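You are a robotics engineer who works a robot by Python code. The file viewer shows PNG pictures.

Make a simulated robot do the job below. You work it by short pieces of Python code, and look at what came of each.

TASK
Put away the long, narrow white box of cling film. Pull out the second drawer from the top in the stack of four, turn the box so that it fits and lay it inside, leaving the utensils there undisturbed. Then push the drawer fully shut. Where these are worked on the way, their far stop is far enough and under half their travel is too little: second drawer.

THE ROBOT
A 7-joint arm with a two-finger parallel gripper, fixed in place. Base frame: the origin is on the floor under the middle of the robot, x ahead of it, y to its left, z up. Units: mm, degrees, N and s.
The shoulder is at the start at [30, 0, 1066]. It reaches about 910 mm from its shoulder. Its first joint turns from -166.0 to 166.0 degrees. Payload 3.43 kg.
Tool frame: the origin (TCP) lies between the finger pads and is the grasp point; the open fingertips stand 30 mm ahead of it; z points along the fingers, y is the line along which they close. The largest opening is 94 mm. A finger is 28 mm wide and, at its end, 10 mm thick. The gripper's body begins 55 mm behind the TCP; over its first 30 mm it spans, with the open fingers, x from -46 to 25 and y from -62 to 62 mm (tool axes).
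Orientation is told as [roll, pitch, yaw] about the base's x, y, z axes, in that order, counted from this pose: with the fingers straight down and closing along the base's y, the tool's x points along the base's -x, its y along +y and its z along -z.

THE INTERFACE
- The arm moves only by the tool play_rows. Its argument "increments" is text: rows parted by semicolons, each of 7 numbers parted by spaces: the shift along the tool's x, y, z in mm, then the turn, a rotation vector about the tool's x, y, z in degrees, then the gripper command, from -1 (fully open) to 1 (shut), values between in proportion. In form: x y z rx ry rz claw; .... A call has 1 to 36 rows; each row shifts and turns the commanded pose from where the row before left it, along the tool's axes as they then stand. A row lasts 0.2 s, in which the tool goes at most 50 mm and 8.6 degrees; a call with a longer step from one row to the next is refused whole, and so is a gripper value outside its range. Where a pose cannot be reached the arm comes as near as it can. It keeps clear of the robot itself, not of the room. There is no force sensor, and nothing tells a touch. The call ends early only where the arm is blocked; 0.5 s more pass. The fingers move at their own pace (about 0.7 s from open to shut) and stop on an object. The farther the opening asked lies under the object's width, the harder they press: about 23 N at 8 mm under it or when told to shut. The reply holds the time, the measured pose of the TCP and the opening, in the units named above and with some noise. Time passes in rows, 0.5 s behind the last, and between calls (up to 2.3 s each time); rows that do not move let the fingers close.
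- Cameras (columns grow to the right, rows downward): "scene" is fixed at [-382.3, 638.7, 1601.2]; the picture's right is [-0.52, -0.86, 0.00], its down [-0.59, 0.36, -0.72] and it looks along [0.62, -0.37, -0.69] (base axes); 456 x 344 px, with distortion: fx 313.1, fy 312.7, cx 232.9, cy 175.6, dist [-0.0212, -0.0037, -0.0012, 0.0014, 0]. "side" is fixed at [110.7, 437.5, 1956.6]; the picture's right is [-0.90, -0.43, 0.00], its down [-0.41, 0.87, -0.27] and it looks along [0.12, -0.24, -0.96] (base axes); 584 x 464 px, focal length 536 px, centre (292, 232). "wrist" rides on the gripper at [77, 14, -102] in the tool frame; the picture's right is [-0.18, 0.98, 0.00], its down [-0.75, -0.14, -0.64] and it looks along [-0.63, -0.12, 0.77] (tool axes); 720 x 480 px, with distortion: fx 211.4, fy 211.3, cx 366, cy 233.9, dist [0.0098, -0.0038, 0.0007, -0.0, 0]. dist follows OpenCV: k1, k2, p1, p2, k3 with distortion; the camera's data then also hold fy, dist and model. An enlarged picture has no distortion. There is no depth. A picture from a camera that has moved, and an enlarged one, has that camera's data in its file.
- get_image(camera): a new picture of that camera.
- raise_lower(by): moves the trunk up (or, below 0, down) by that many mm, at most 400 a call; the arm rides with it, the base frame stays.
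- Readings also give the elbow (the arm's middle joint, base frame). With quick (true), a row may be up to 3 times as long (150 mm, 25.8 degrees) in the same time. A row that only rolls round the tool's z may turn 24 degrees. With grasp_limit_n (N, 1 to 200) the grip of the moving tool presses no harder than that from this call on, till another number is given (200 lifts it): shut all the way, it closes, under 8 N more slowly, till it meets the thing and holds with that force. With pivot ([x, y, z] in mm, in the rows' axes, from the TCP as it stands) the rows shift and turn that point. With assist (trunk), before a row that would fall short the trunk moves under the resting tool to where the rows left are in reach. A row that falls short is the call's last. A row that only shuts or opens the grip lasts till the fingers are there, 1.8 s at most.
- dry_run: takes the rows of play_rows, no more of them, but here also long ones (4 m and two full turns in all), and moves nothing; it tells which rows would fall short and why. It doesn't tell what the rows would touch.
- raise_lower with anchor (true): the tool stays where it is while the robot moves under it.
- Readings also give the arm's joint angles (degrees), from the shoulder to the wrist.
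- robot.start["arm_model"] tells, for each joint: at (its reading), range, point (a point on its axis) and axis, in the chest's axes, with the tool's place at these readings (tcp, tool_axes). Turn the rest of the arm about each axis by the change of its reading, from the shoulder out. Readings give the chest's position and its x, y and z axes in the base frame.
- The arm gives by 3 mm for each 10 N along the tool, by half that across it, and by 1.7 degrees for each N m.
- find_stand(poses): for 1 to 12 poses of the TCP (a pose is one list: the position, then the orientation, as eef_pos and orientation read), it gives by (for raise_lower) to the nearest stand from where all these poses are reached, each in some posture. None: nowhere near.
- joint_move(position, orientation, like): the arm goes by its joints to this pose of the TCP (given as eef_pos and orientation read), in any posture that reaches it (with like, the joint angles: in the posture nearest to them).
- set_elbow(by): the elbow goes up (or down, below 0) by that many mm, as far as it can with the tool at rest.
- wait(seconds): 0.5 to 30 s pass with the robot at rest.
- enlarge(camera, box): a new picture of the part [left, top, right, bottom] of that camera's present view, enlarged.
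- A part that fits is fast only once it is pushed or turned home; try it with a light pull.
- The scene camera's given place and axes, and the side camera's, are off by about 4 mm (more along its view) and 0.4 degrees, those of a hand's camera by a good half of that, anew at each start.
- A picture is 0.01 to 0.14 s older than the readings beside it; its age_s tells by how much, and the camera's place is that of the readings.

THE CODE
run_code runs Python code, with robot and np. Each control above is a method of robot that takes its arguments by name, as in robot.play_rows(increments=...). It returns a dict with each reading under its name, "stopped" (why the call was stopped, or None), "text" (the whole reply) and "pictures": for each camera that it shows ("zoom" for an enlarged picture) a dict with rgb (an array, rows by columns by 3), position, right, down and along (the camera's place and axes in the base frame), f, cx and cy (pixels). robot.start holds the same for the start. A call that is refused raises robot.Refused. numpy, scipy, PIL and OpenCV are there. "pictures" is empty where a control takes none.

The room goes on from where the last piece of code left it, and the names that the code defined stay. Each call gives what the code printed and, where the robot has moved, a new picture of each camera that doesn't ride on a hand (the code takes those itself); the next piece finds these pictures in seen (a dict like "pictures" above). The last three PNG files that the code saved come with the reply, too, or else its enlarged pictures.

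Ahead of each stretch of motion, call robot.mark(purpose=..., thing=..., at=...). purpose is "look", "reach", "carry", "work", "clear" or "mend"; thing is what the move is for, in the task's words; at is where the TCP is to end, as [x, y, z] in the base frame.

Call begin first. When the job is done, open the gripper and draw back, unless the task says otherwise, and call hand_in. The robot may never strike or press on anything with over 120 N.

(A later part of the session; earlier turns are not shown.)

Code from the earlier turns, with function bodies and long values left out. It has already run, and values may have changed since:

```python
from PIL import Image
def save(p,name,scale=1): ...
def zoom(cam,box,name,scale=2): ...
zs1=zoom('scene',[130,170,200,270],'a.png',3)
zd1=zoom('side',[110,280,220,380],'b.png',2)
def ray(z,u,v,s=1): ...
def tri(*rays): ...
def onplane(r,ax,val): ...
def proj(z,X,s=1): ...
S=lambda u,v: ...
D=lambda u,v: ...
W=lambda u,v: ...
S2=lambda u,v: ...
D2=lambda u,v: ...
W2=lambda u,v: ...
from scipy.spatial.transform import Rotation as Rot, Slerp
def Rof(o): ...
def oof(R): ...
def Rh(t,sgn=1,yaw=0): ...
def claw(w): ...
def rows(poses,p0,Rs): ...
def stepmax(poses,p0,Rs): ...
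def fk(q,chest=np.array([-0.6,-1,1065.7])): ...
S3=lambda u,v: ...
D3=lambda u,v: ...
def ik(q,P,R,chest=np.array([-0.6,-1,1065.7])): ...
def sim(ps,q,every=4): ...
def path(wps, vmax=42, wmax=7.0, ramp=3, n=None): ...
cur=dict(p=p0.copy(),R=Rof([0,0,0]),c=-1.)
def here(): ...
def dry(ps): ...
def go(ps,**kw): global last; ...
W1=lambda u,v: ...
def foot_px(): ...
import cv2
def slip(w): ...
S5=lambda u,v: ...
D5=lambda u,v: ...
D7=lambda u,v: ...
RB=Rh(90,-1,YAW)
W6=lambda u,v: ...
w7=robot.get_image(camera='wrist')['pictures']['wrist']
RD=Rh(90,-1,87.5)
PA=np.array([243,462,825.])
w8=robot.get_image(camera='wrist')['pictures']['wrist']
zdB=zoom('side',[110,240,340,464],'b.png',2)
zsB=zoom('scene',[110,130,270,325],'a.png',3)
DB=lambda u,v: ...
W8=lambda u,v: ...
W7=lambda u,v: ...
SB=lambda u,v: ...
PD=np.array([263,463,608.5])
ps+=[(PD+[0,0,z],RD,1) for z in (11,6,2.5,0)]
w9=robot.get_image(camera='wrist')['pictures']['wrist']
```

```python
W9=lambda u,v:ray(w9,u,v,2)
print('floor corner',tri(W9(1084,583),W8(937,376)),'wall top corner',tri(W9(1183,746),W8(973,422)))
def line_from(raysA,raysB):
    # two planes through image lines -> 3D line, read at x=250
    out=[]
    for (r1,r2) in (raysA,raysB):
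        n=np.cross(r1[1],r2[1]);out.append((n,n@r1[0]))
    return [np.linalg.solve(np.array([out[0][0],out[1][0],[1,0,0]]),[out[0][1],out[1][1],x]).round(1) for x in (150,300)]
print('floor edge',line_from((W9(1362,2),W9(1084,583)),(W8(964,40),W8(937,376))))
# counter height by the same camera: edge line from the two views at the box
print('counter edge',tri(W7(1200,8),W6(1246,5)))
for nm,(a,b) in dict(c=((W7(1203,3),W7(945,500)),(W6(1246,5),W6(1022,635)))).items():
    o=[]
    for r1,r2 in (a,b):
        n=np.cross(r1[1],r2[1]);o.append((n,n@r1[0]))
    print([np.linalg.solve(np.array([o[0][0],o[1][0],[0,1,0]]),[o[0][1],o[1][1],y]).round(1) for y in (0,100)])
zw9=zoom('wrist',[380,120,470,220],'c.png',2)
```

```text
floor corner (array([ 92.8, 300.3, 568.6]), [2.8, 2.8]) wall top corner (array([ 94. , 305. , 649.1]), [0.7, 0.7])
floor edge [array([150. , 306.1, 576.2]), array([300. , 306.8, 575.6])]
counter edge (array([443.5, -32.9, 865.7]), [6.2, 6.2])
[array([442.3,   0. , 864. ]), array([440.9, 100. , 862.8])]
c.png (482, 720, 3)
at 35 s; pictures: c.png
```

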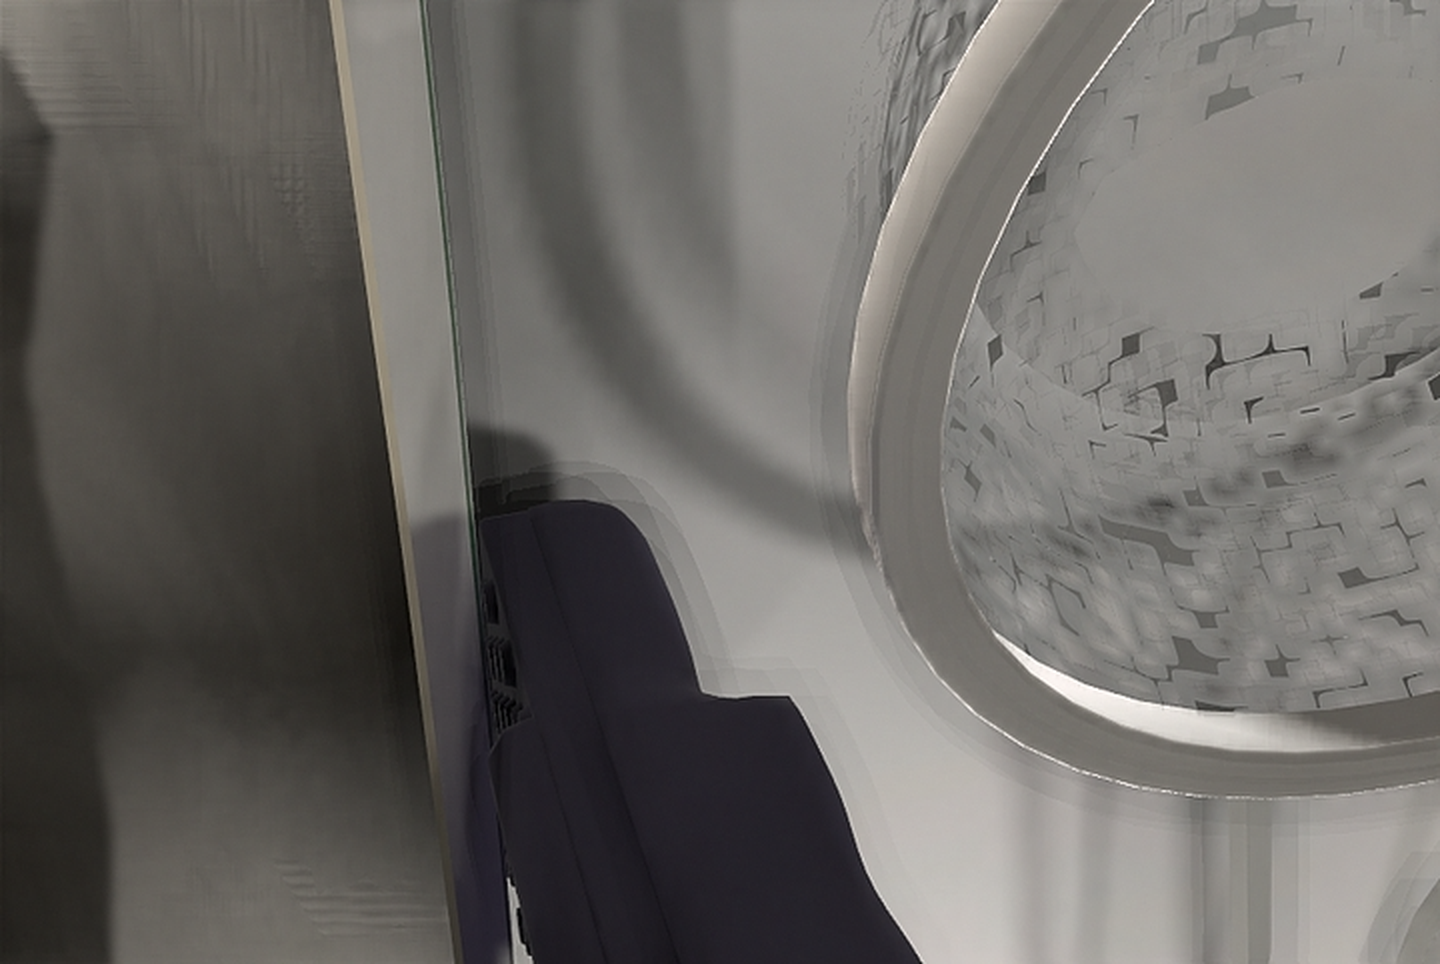

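```python
def Rp(t,yaw=0):
    t=np.radians(t);z=np.array([np.cos(t),0,-np.sin(t)]);x=np.array([np.sin(t),0,np.cos(t)])
    return Rot.from_euler('z',yaw,degrees=True).as_matrix()@np.column_stack([x,np.cross(z,x),z])
RP=Rp(20);print(oof(RP),oof(Rp(90,-2.5)))
c57=claw(57);PP=np.array([10,454.5,657.])
rel=[(cur['p'].copy(),RD,c57)]
ps=path([(cur['p'],RD,c57),(cur['p']+[0,0,55],RD,c57),(np.array([245,462,718.]),Rp(86,-2),claw(48)),(np.array([150,459,750.]),Rp(62,-1),claw(25)),(np.array([45,456,742.]),Rp(36),claw(6)),(np.array([5,454.5,700.]),Rp(24),claw(2)),(PP,RP,claw(2))],vmax=34,wmax=6.5,ramp=3)
dry(rel+ps);q=sim(ps,last['joint angles'],2)
pts=[[x,0,30] for x in (-14,14)]+[[x,0,0] for x in (-14,14)]+[[-46,0,-55],[25,0,-55],[-105,0,-90],[95,0,-90]]
def dbox(X,x0,x1,z0,z1): return np.hypot(max(x0-X[0],0,X[0]-x1),max(z0-X[2],0,X[2]-z1))
print([round(min(min(dbox(P+R@a,60,80,536,681),dbox(P+R@a,10,62,602,616)) for a in pts)) for P,R,c in ps])
push=path([(PP,RP,claw(2)),(np.array([441,454.5,657.]),RP,claw(2))],vmax=40,ramp=1)
dry(ps+push);q=sim(push,q,3)
```

```text
[  0.  70. 180.] [  0.    0.  177.5]
19 rows (np.float64(32.1), np.float64(6.2)) every row is in reach
2 [263. 463. 633.] [-41.  80.  33.  85. -65.  36. -70.] elb [ 293.  251. 1099.] wr [263. 463. 838.] 0.0
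4 [259. 463. 689.] [-40.  72.  34.  91. -64.  38. -68.] elb [ 288.  244. 1149.] wr [253. 463. 894.] 0.0
6 [227. 461. 731.] [-49.  63.  29. 100. -69.  38. -54.] elb [ 238.  266. 1204.] wr [191. 462. 933.] 0.0
8 [174. 460. 748.] [-64.  58.  23. 105. -76.  42. -34.] elb [ 161.  300. 1227.] wr [ 96. 461. 937.] 0.0
10 [123. 458. 749.] [-77.  60.  20. 105. -79.  53. -21.] elb [  93.  326. 1216.] wr [  6. 460. 918.] 0.0
12 [ 72. 457. 746.] [-89.  65.  18. 101. -77.  66. -14.] elb [  26.  344. 1187.] wr [-78. 457. 886.] 0.0
14 [ 23. 455. 730.] [-99.  73.  16.  91. -74.  78. -12.] elb [ -40.  351. 1136.] wr [-153.  455.  835.] 0.0
16 [  6. 454. 681.] [-106.   85.   13.   78.  -72.   86.  -12.] elb [ -78.  349. 1061.] wr [-184.  455.  758.] 0.0
18 [ 10. 454. 657.] [-106.   90.   12.   74.  -73.   87.  -13.] elb [ -82.  346. 1031.] wr [-183.  455.  727.] 0.0
[82, 89, 102, 119, 131, 123, 117, 99, 79, 60, 44, 34, 32, 28, 32, 21, 19, 17]
30 rows (np.float64(39.2), np.float64(6.2)) every row is in reach
3 [108. 454. 657.] [-99.  87.   7.  82. -79.  79. -10.] elb [ -31.  359. 1047.] wr [-85. 455. 727.] 0.0
6 [225. 454. 657.] [-90.  86.  -0.  85. -87.  70. -10.] elb [  30.  365. 1053.] wr [ 33. 455. 727.] 0.0
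9 [343. 454. 657.] [-81.  87.  -7.  81. -94.  61. -12.] elb [  93.  359. 1046.] wr [150. 455. 727.] 0.0
12 [441. 454. 657.] [-72.  90. -12.  73. -98.  55. -16.] elb [ 147.  344. 1030.] wr [248. 454. 727.] 0.0
at 35 s; pictures: scene, side
```

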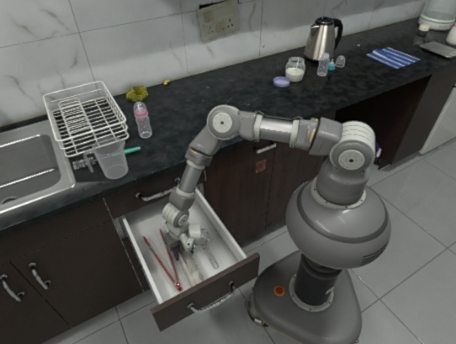

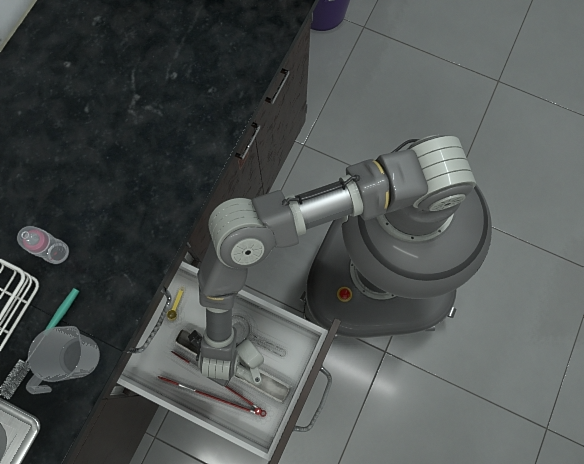

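```python
robot.mark(purpose='clear',thing='box of cling film',at=[263,463,665])
r=go(rel)
wA=robot.get_image(camera='wrist')['pictures']['wrist'];save(wA,'w.png',2)
assert r['grip_width']>54
robot.mark(purpose='reach',thing='second drawer from the top (its front)',at=PP.round().tolist())
r=go(ps)
wB=robot.get_image(camera='wrist')['pictures']['wrist'];save(wB,'w.png',2)
zdD=zoom('side',[110,240,340,464],'b.png',2)
zsD=zoom('scene',[110,170,260,325],'a.png',3)
```

```text
clock: 36.2
eef_pos: [263.0, 464.9, 609.8]
orientation: [0.1, 0.0, 177.5]
grip_width: 56.7
joint angles: [-41.2, 82.0, 32.5, 82.9, -65.5, 35.8, -70.5]
elbow: [291.1, 257.3, 1079.4]
joints allow a turn about the tool's z of: [330.0, -100.0]
trunk travel left (down, up): [-69.0, 521.0]
chest position: [0.5, 1.1, 1058.3]
chest axes: [[1.0, 0.0, -0.0002], [0.0, 1.0, -0.0002], [0.0002, 0.0002, 1.0]]
stopped None | cmd [263.  463.  608.5] [  0.    0.  177.5]
clock: 41.1
eef_pos: [10.5, 457.0, 657.4]
orientation: [0.4, 70.1, -179.6]
grip_width: 3.4
joint angles: [-105.8, 89.6, 13.3, 73.6, -73.6, 87.5, -12.7]
elbow: [-75.2, 346.3, 1031.8]
joints allow a turn about the tool's z of: [240.0, -160.0]
trunk travel left (down, up): [-75.0, 515.0]
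chest position: [-0.1, 0.1, 1063.1]
chest axes: [[1.0, 0.0, 0.0001], [0.0, 1.0, -0.0003], [-0.0001, 0.0003, 1.0]]
stopped None | cmd [ 10.  454.5 657. ] [  0.  70. 180.]
b.png (464, 584, 3)
a.png (347, 456, 3)
at 41 s; pictures: scene, side, w.png, b.png, a.png
```

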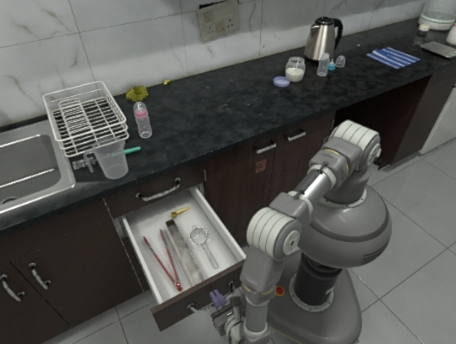

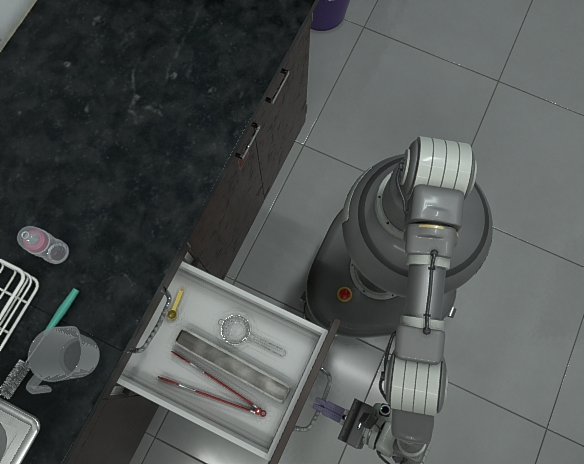

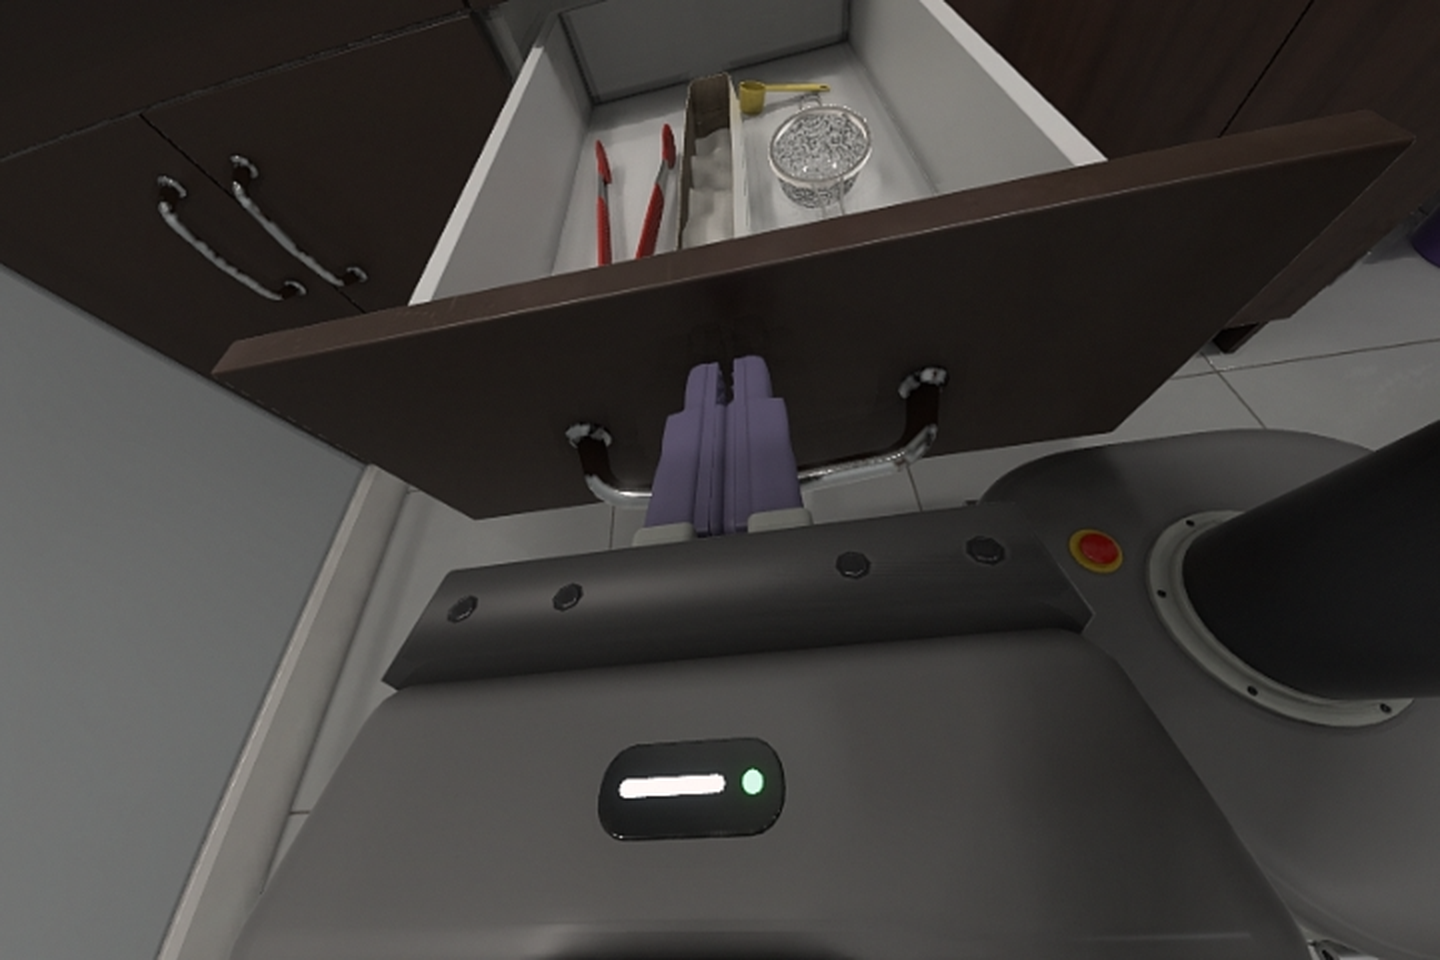

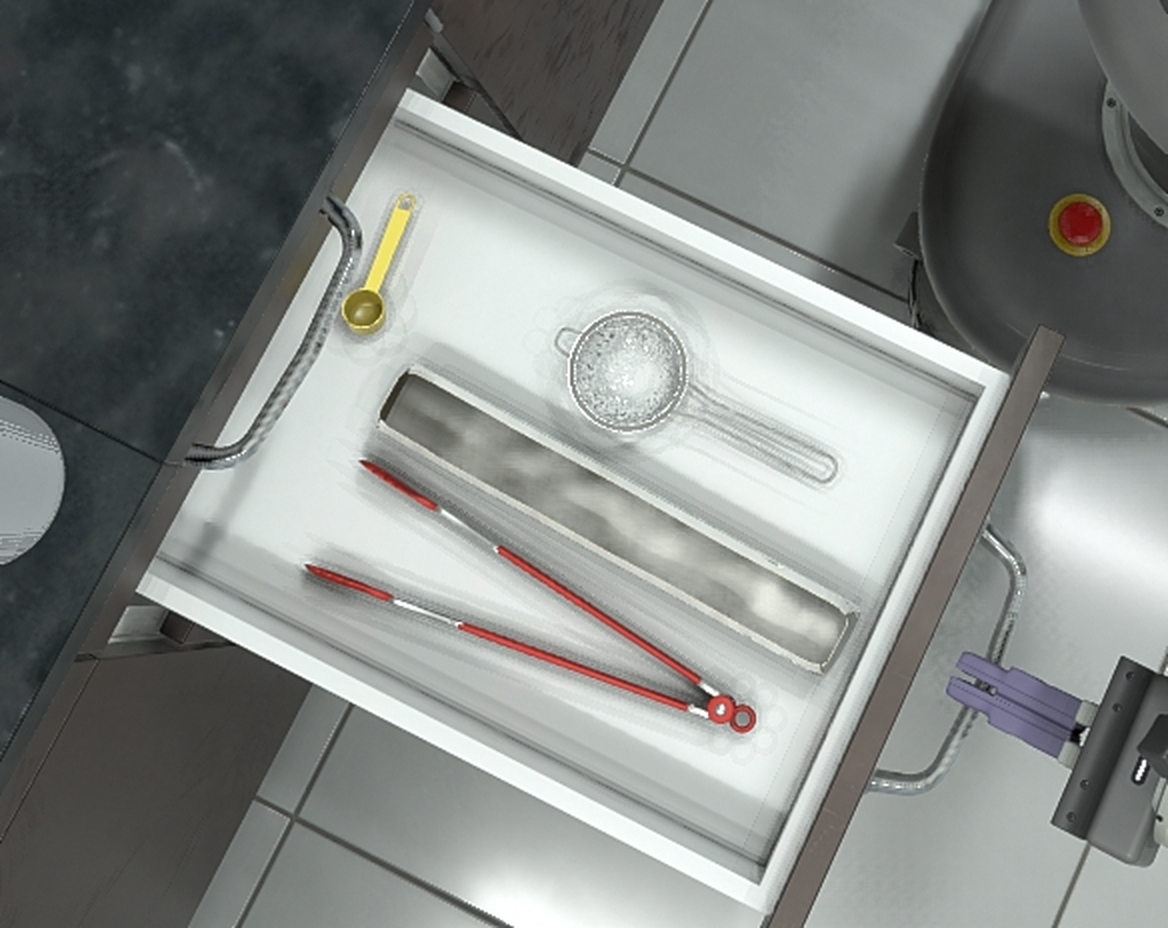

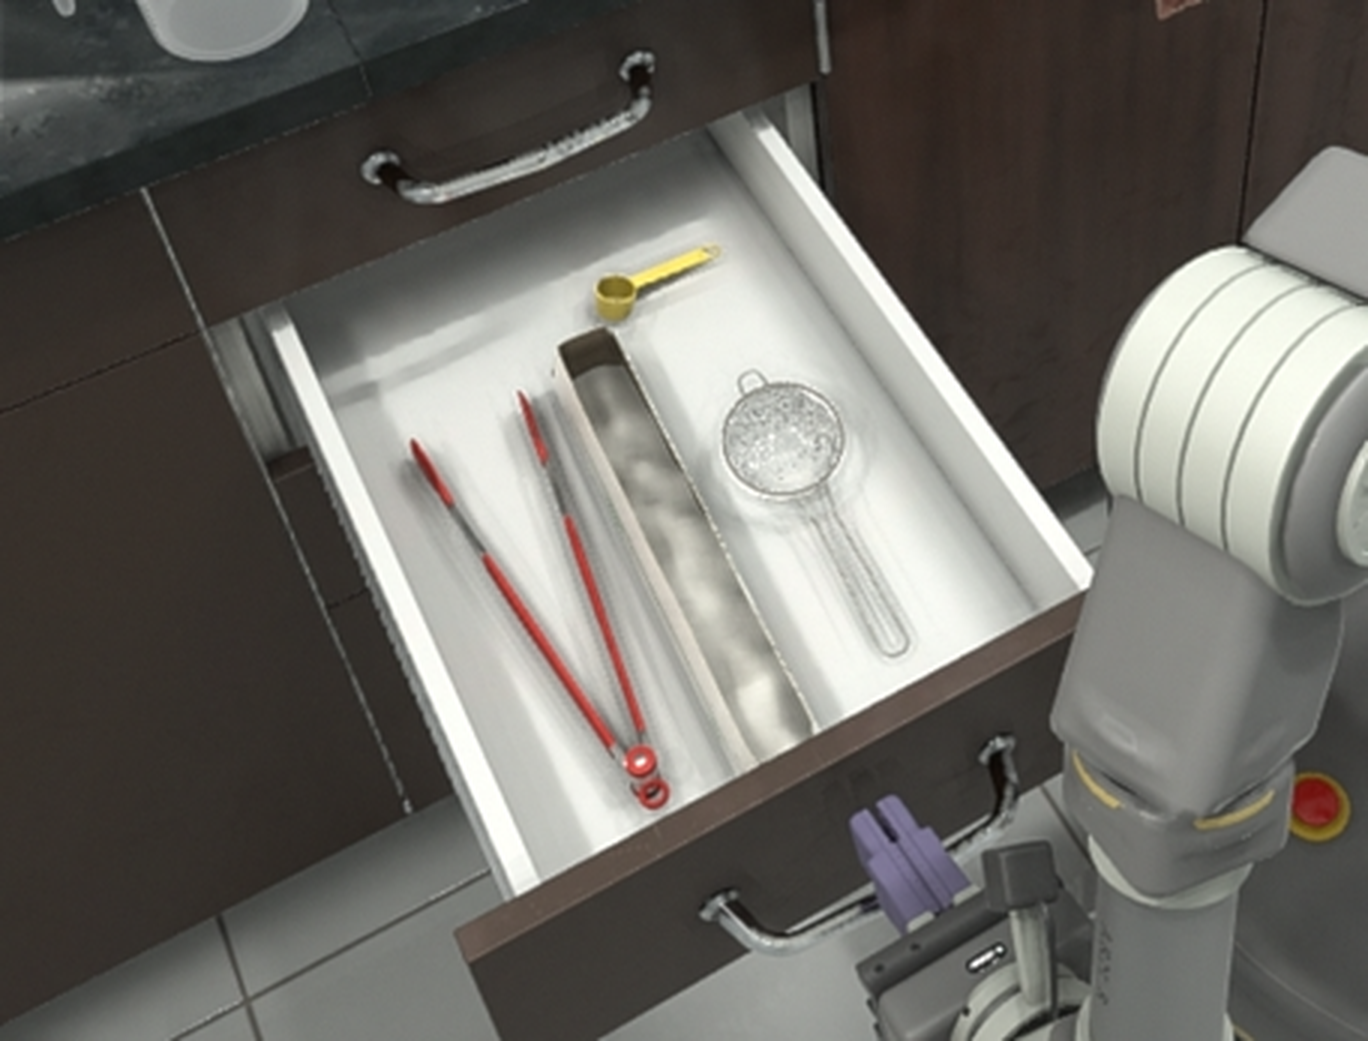

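```python
WB=lambda u,v:ray(wB,u,v,2)
print('outer top corner',tri(WB(1415,139),W8(1046,464)),tri(WB(1415,139),W8(1046,464),W7(1187,485),W6(1401,754)),tri(WB(1415,139),W9(1358,845)))
for x in (58,61,64,67):
    a,b,c,d=[onplane(WB(*p),0,x) for p in ((213,374),(1415,139),(474,519),(1112,432))]
    print(x,a,b,c,d,'w',round(a[1]-b[1],1),round(c[1]-d[1],1),'feet',onplane(WB(588,436),0,x-2),onplane(WB(924,381),0,x-2))
zw10=zoom('wrist',[250,20,480,140],'c.png',2)
```

```text
outer top corner (array([ 65.4, 260.7, 679.5]), [0.5, 0.5]) (array([ 65.2, 259.6, 678.9]), [0.9, 1.1, 0.7, 1.8]) (array([ 68.2, 255.7, 679.2]), [1.4, 1.4])
58 [ 58.  637.5 684. ] [ 58.  270.9 684.8] [ 58.  637.  550.5] [ 58.  270.9 550.7] w 366.6 366.1 feet [ 56.  528.3 618.1] [ 56.  380.3 619.7]
61 [ 61.  642.5 681.9] [ 61.  266.5 682.8] [ 61. 642. 545.] [ 61.  266.5 545.2] w 376.0 375.5 feet [ 59.  530.5 614.2] [ 59.  378.6 615.9]
64 [ 64.  647.5 679.8] [ 64.  262.1 680.7] [ 64.  647.  539.5] [ 64.  262.1 539.7] w 385.4 384.9 feet [ 62.  532.8 610.4] [ 62.  377.  612.1]
67 [ 67.  652.5 677.7] [ 67.  257.7 678.7] [ 67. 652. 534.] [ 67.  257.7 534.2] w 394.8 394.3 feet [ 65.  535.  606.6] [ 65.  375.4 608.3]
c.png (482, 720, 3)
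at 41 s; pictures: c.png
```

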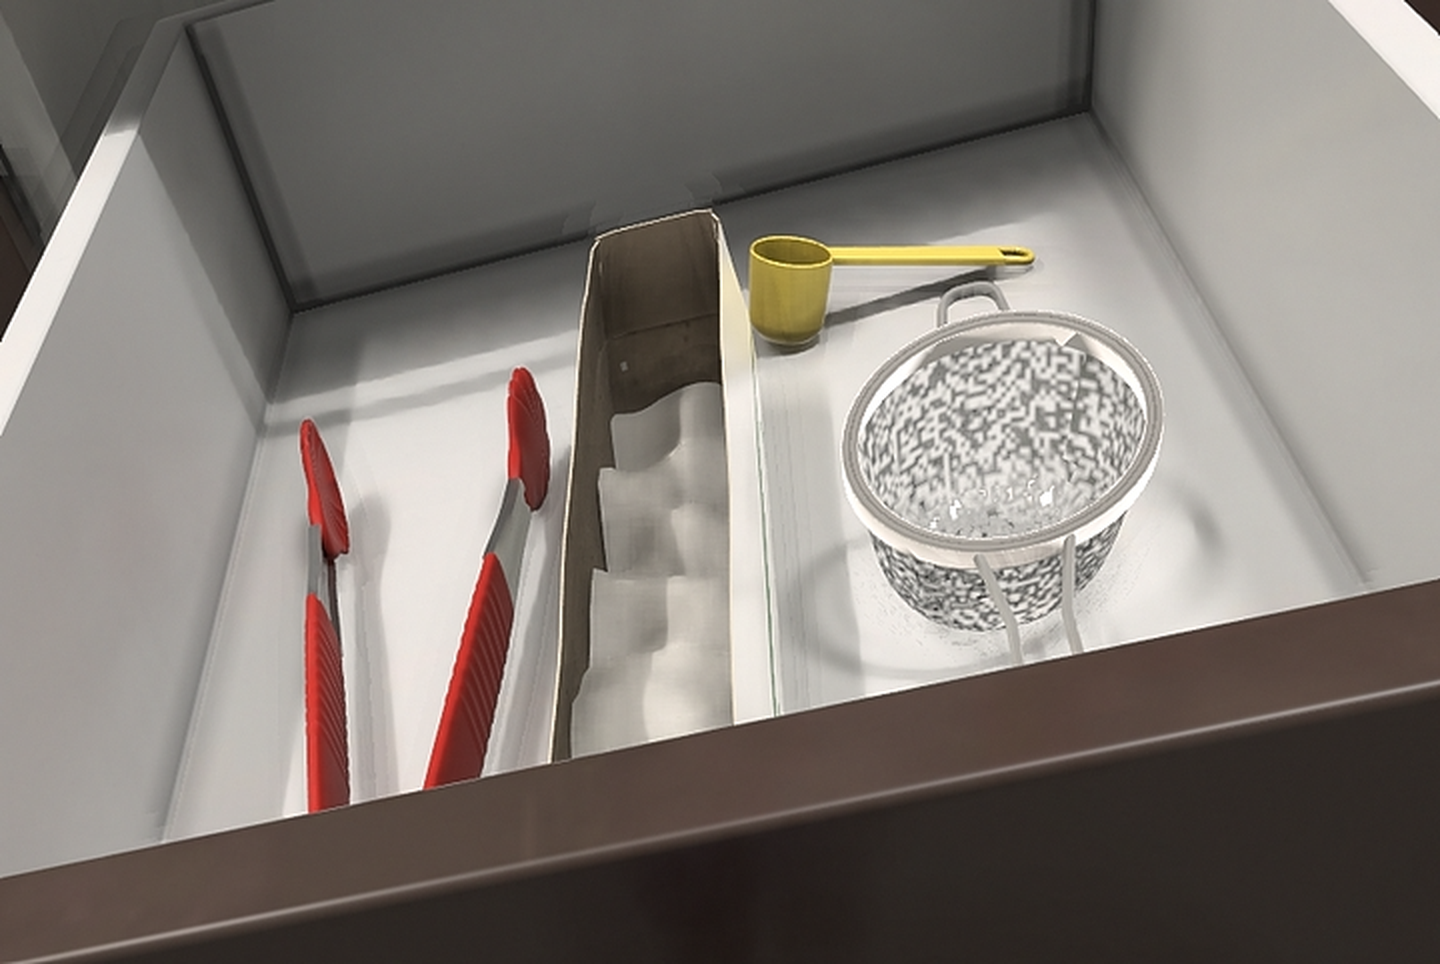

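```python
st=np.array([6,7,7,7,10,14,18,22,25,26,26,26,26,26,26,26,26,24,21,18,14,11,8,6,4,3.]);END=443
st=st*(END-cur['p'][0])/st.sum();print(st.round(1))
ps=[(np.array([x,454.5,657.]),RP,cur['c']) for x in cur['p'][0]+np.cumsum(st)]
dry(ps)
robot.mark(purpose='work',thing='second drawer from the top: push it fully shut',at=[441,455,657])
r=go(ps)
wC=robot.get_image(camera='wrist')['pictures']['wrist'];save(wC,'w.png',2)
zdE=zoom('side',[110,280,220,380],'b.png',2)
zsE=zoom('scene',[130,170,200,270],'a.png',3)
```

```text
[ 6.  7.  7.  7. 10. 14. 18. 22. 25. 26. 26. 26. 26. 26. 26. 26. 26. 24.
 21. 18. 14. 11.  8.  6.  4.  3.]
26 rows (np.float64(26.0), np.float64(0.0)) every row is in reach
clock: 46.6
eef_pos: [437.6, 455.4, 658.6]
orientation: [0.5, 70.1, -179.7]
grip_width: 3.5
joint angles: [-71.8, 88.2, -10.1, 74.5, -99.4, 56.1, -16.2]
elbow: [148.9, 344.9, 1036.1]
joints allow a turn about the tool's z of: [220.0, -150.0]
trunk travel left (down, up): [-75.0, 515.0]
chest position: [0.2, -0.9, 1058.1]
chest axes: [[1.0, 0.0005, 0.0007], [-0.0005, 1.0, 0.0001], [-0.0007, -0.0001, 1.0]]
stopped None | cmd [443.  454.5 657. ] [  0.  70. 180.]
b.png (464, 584, 3)
a.png (347, 456, 3)
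at 48 s; pictures: scene, side, w.png, b.png, a.png
```

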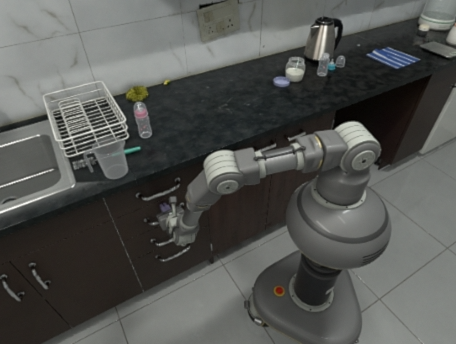

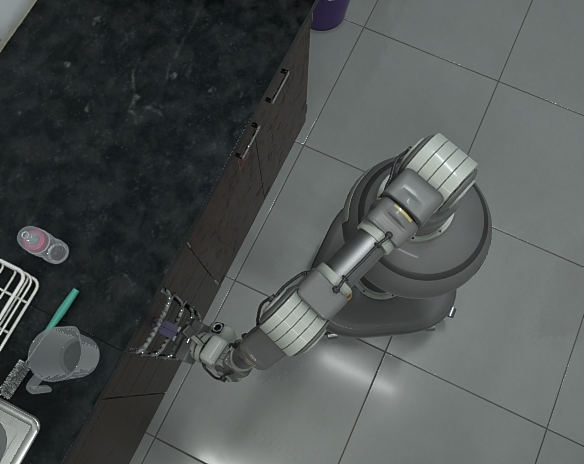

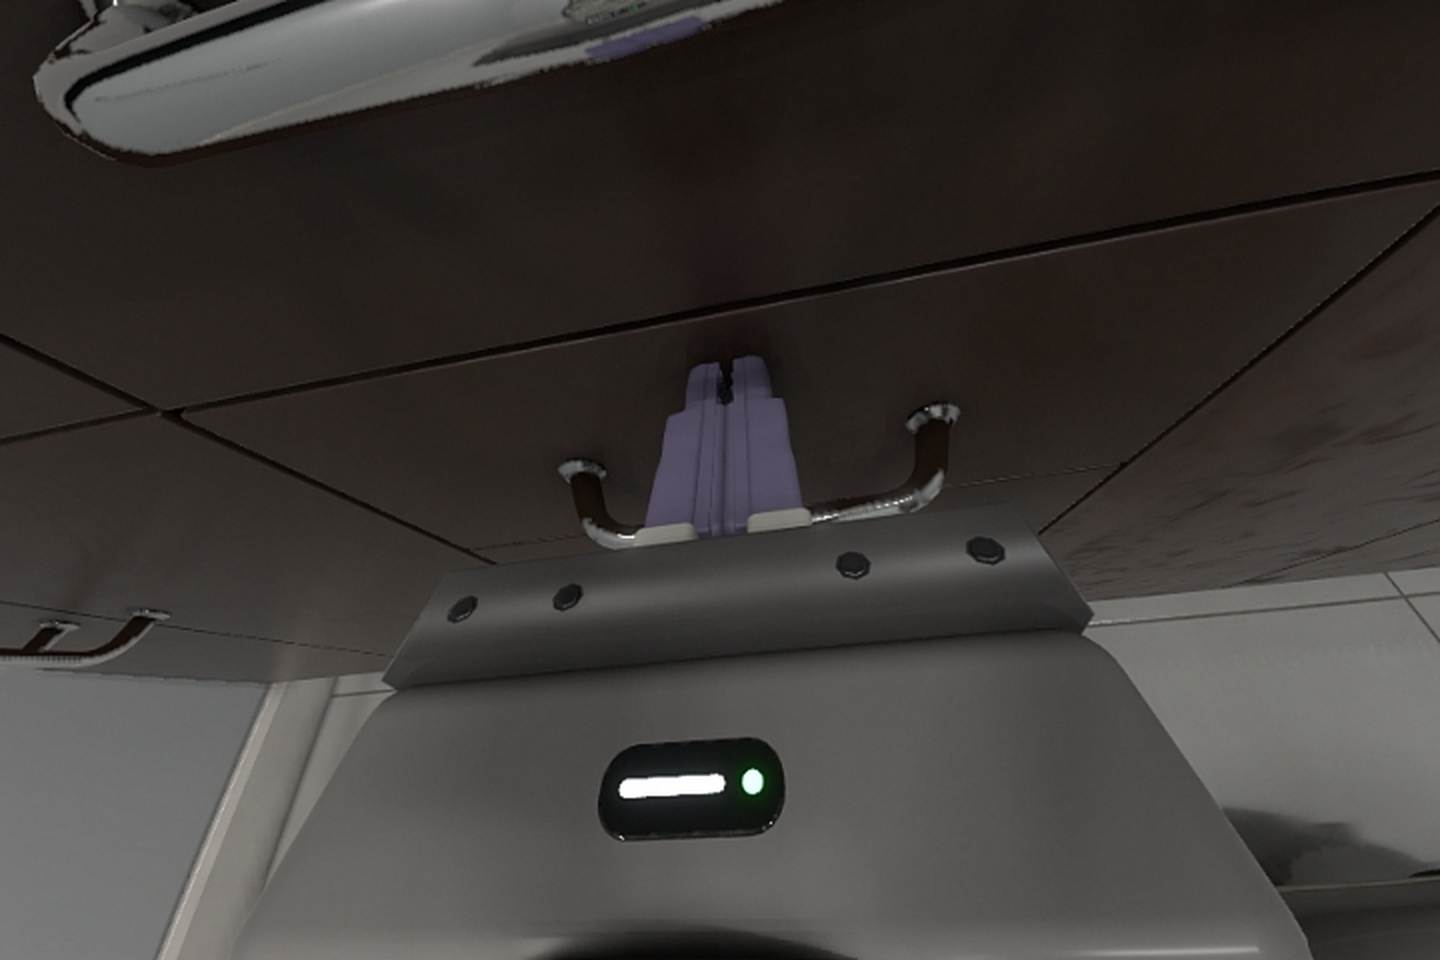

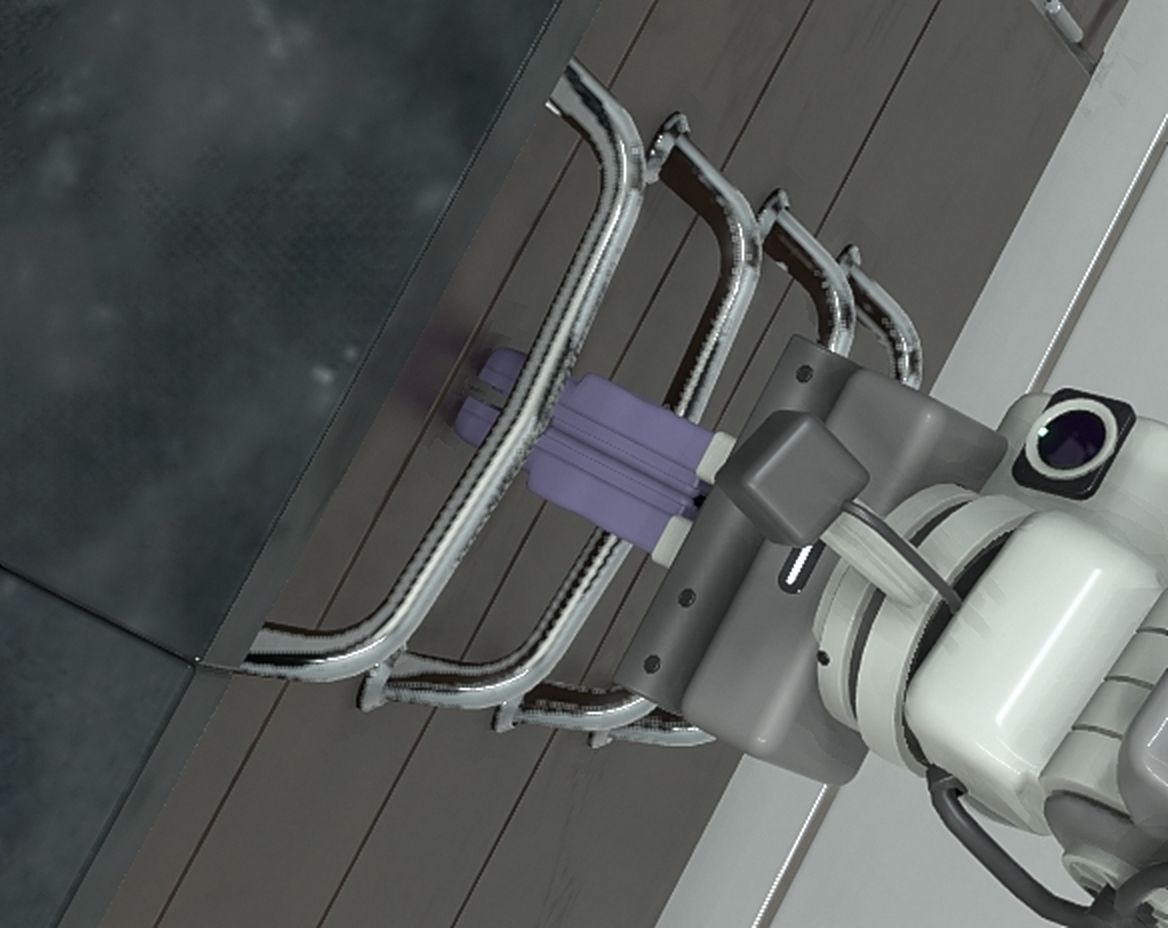

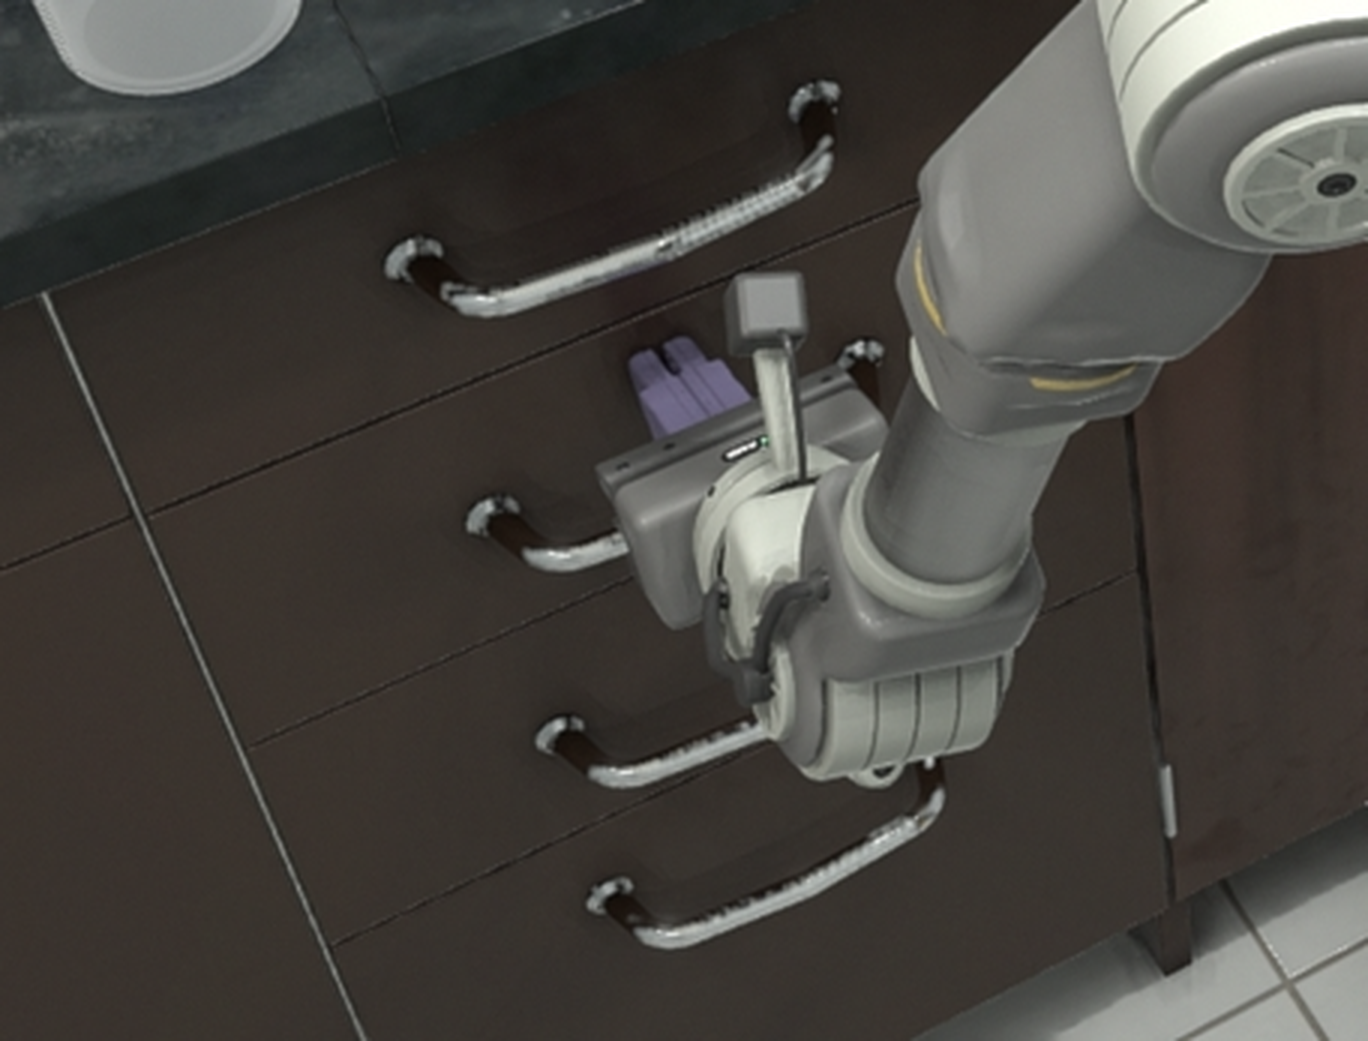

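```python
E=np.array([290,454.5,700.])
ps=path([here(),(cur['p']+[-30,0,4],RP,cur['c']),(E,RP,-1)],vmax=32,ramp=2)
robot.mark(purpose='clear',thing='second drawer from the top',at=E.round().tolist())
r=go(ps)
zdF=zoom('side',[110,280,220,380],'b.png',2)
zsF=zoom('scene',[130,170,200,270],'a.png',3)
def shift(a,b,box):
    l,t,r_,bt=box;g=lambda z:cv2.cvtColor(z['rgb'],cv2.COLOR_RGB2GRAY).astype(np.float32)
    m=cv2.matchTemplate(g(b)[t-10:bt+10,l-10:r_+10],g(a)[t:bt,l:r_],cv2.TM_CCOEFF_NORMED);_,v,_,p=cv2.minMaxLoc(m);return round(v,2),p[0]-10,p[1]-10
print('handle 2 vs start (px):',shift(zd1,zdF,(175,322,262,358)),shift(zs1,zsF,(150,160,200,195)))
a=robot.start['pictures']['scene']['rgb'];b=robot.get_image(camera='scene')['pictures']['scene']['rgb']
Image.fromarray(np.hstack([a,b])).resize((1824,688),Image.LANCZOS).save('c.png')
```

```text
clock: 49.7
eef_pos: [290.5, 456.3, 702.5]
orientation: [-0.1, 69.9, -179.8]
grip_width: 93.9
joint angles: [-84.6, 78.2, -3.7, 91.7, -92.0, 65.5, -10.7]
elbow: [65.3, 360.3, 1094.7]
joints allow a turn about the tool's z of: [180.0, -160.0]
trunk travel left (down, up): [-68.0, 522.0]
chest position: [0.1, -1.0, 1058.3]
chest axes: [[1.0, 0.0, -0.0001], [0.0, 1.0, -0.0003], [0.0001, 0.0003, 1.0]]
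stopped None | cmd [290.  454.5 700. ] [  0.  70. 180.]
b.png (464, 584, 3)
a.png (347, 456, 3)
handle 2 vs start (px): (1.0, 0, 0) (1.0, 0, 0)
at 50 s; pictures: scene, side, b.png, a.png, c.png
```

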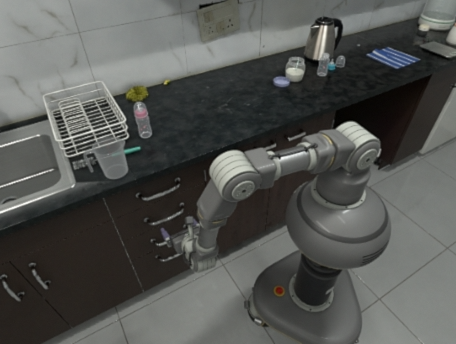

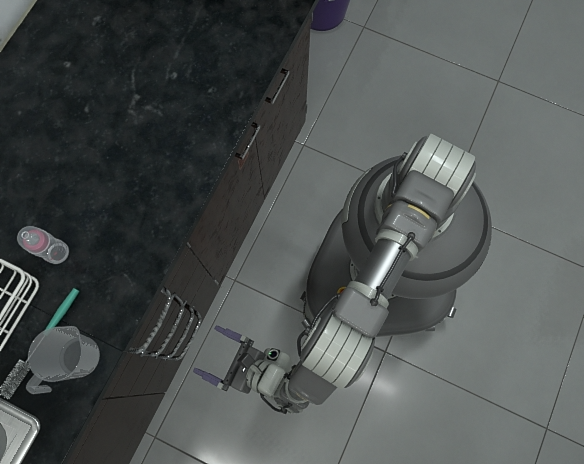

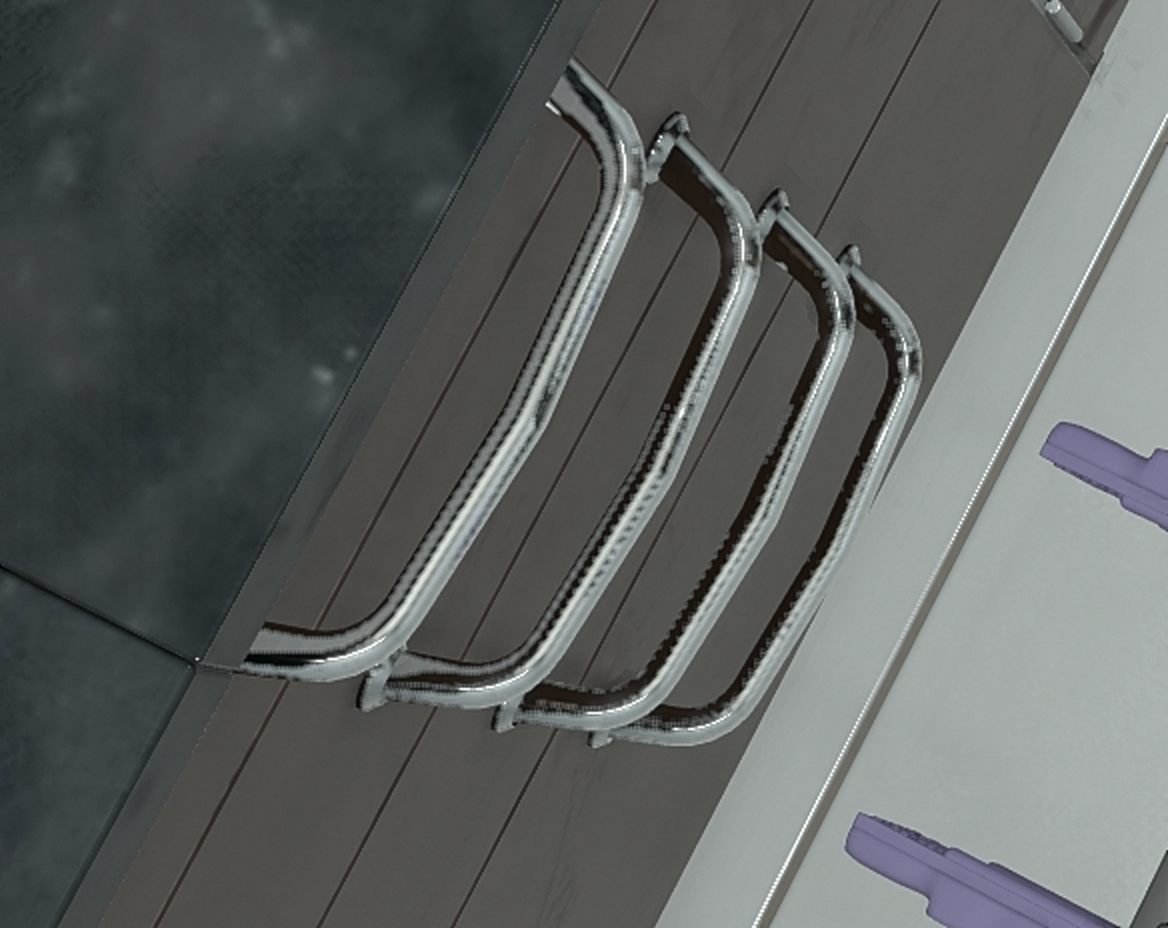

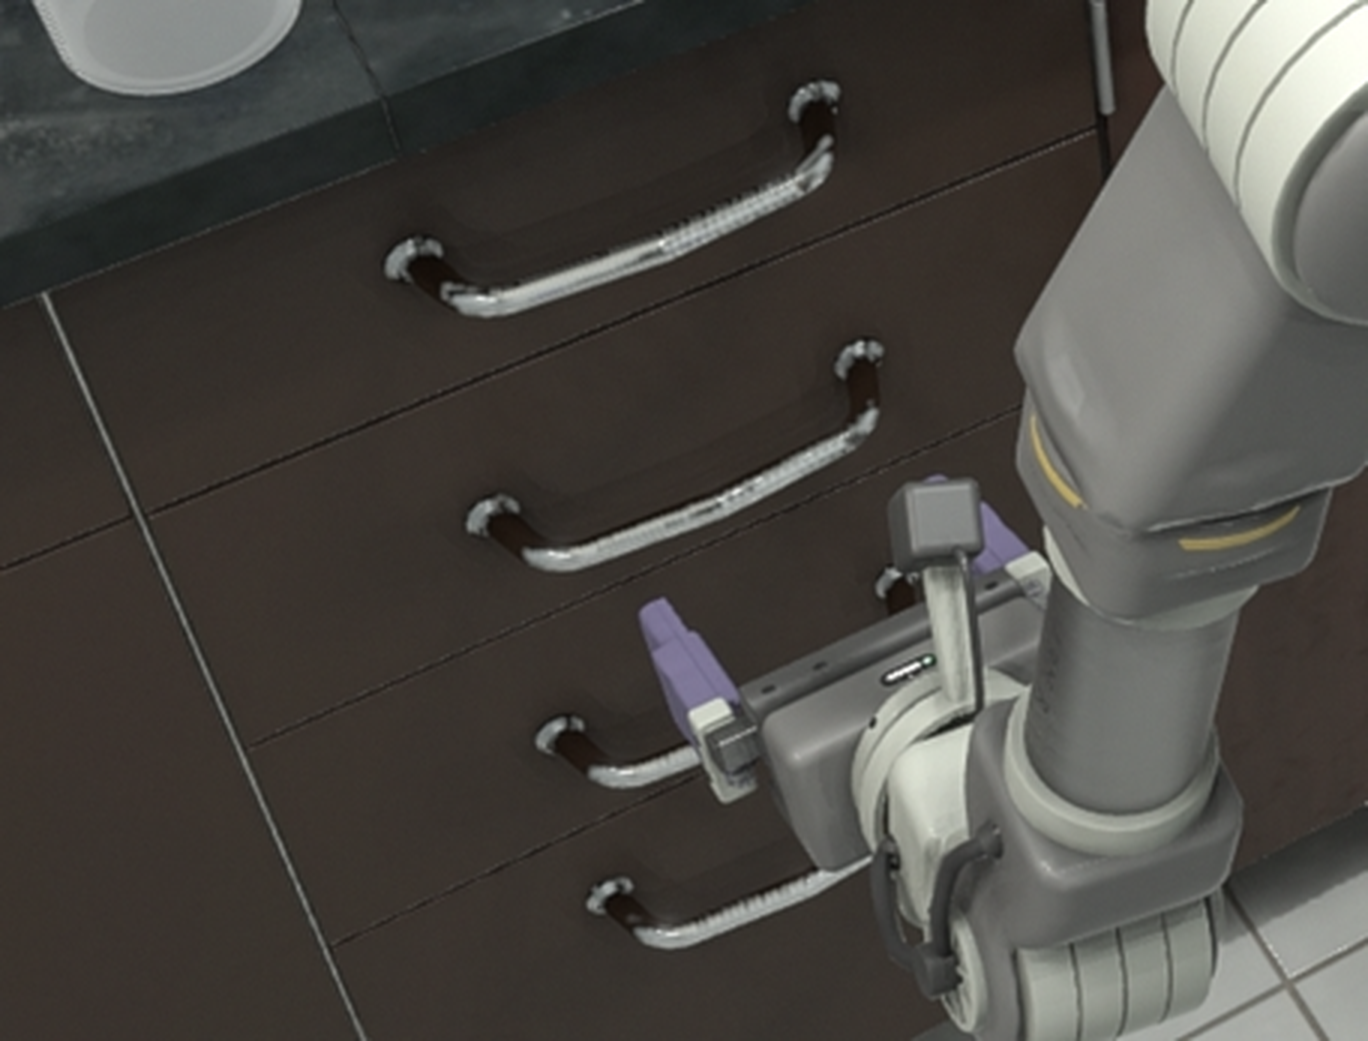

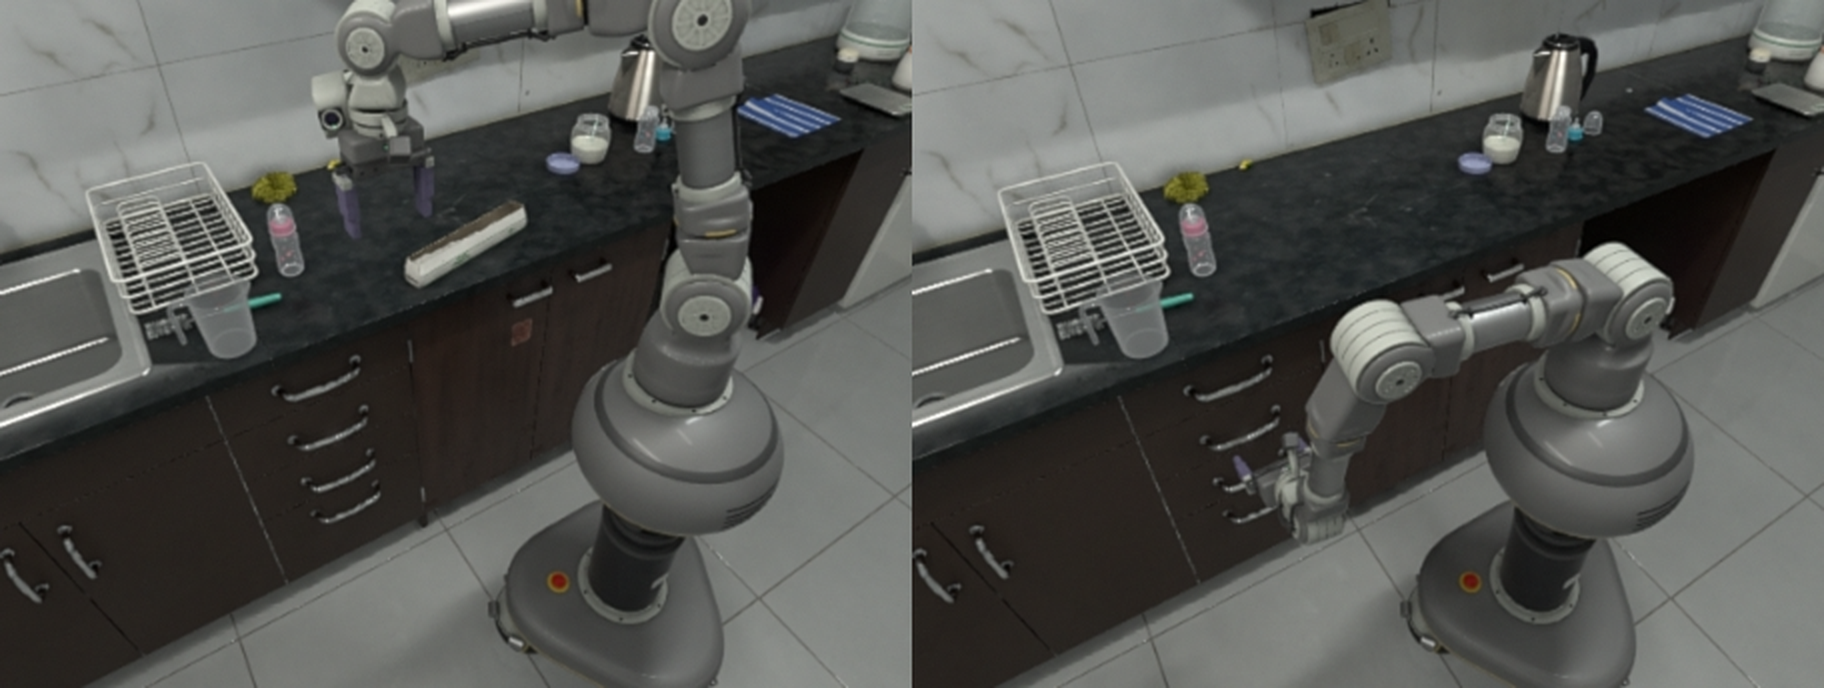

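Request:
hand_in()

```text
Handed in.
```

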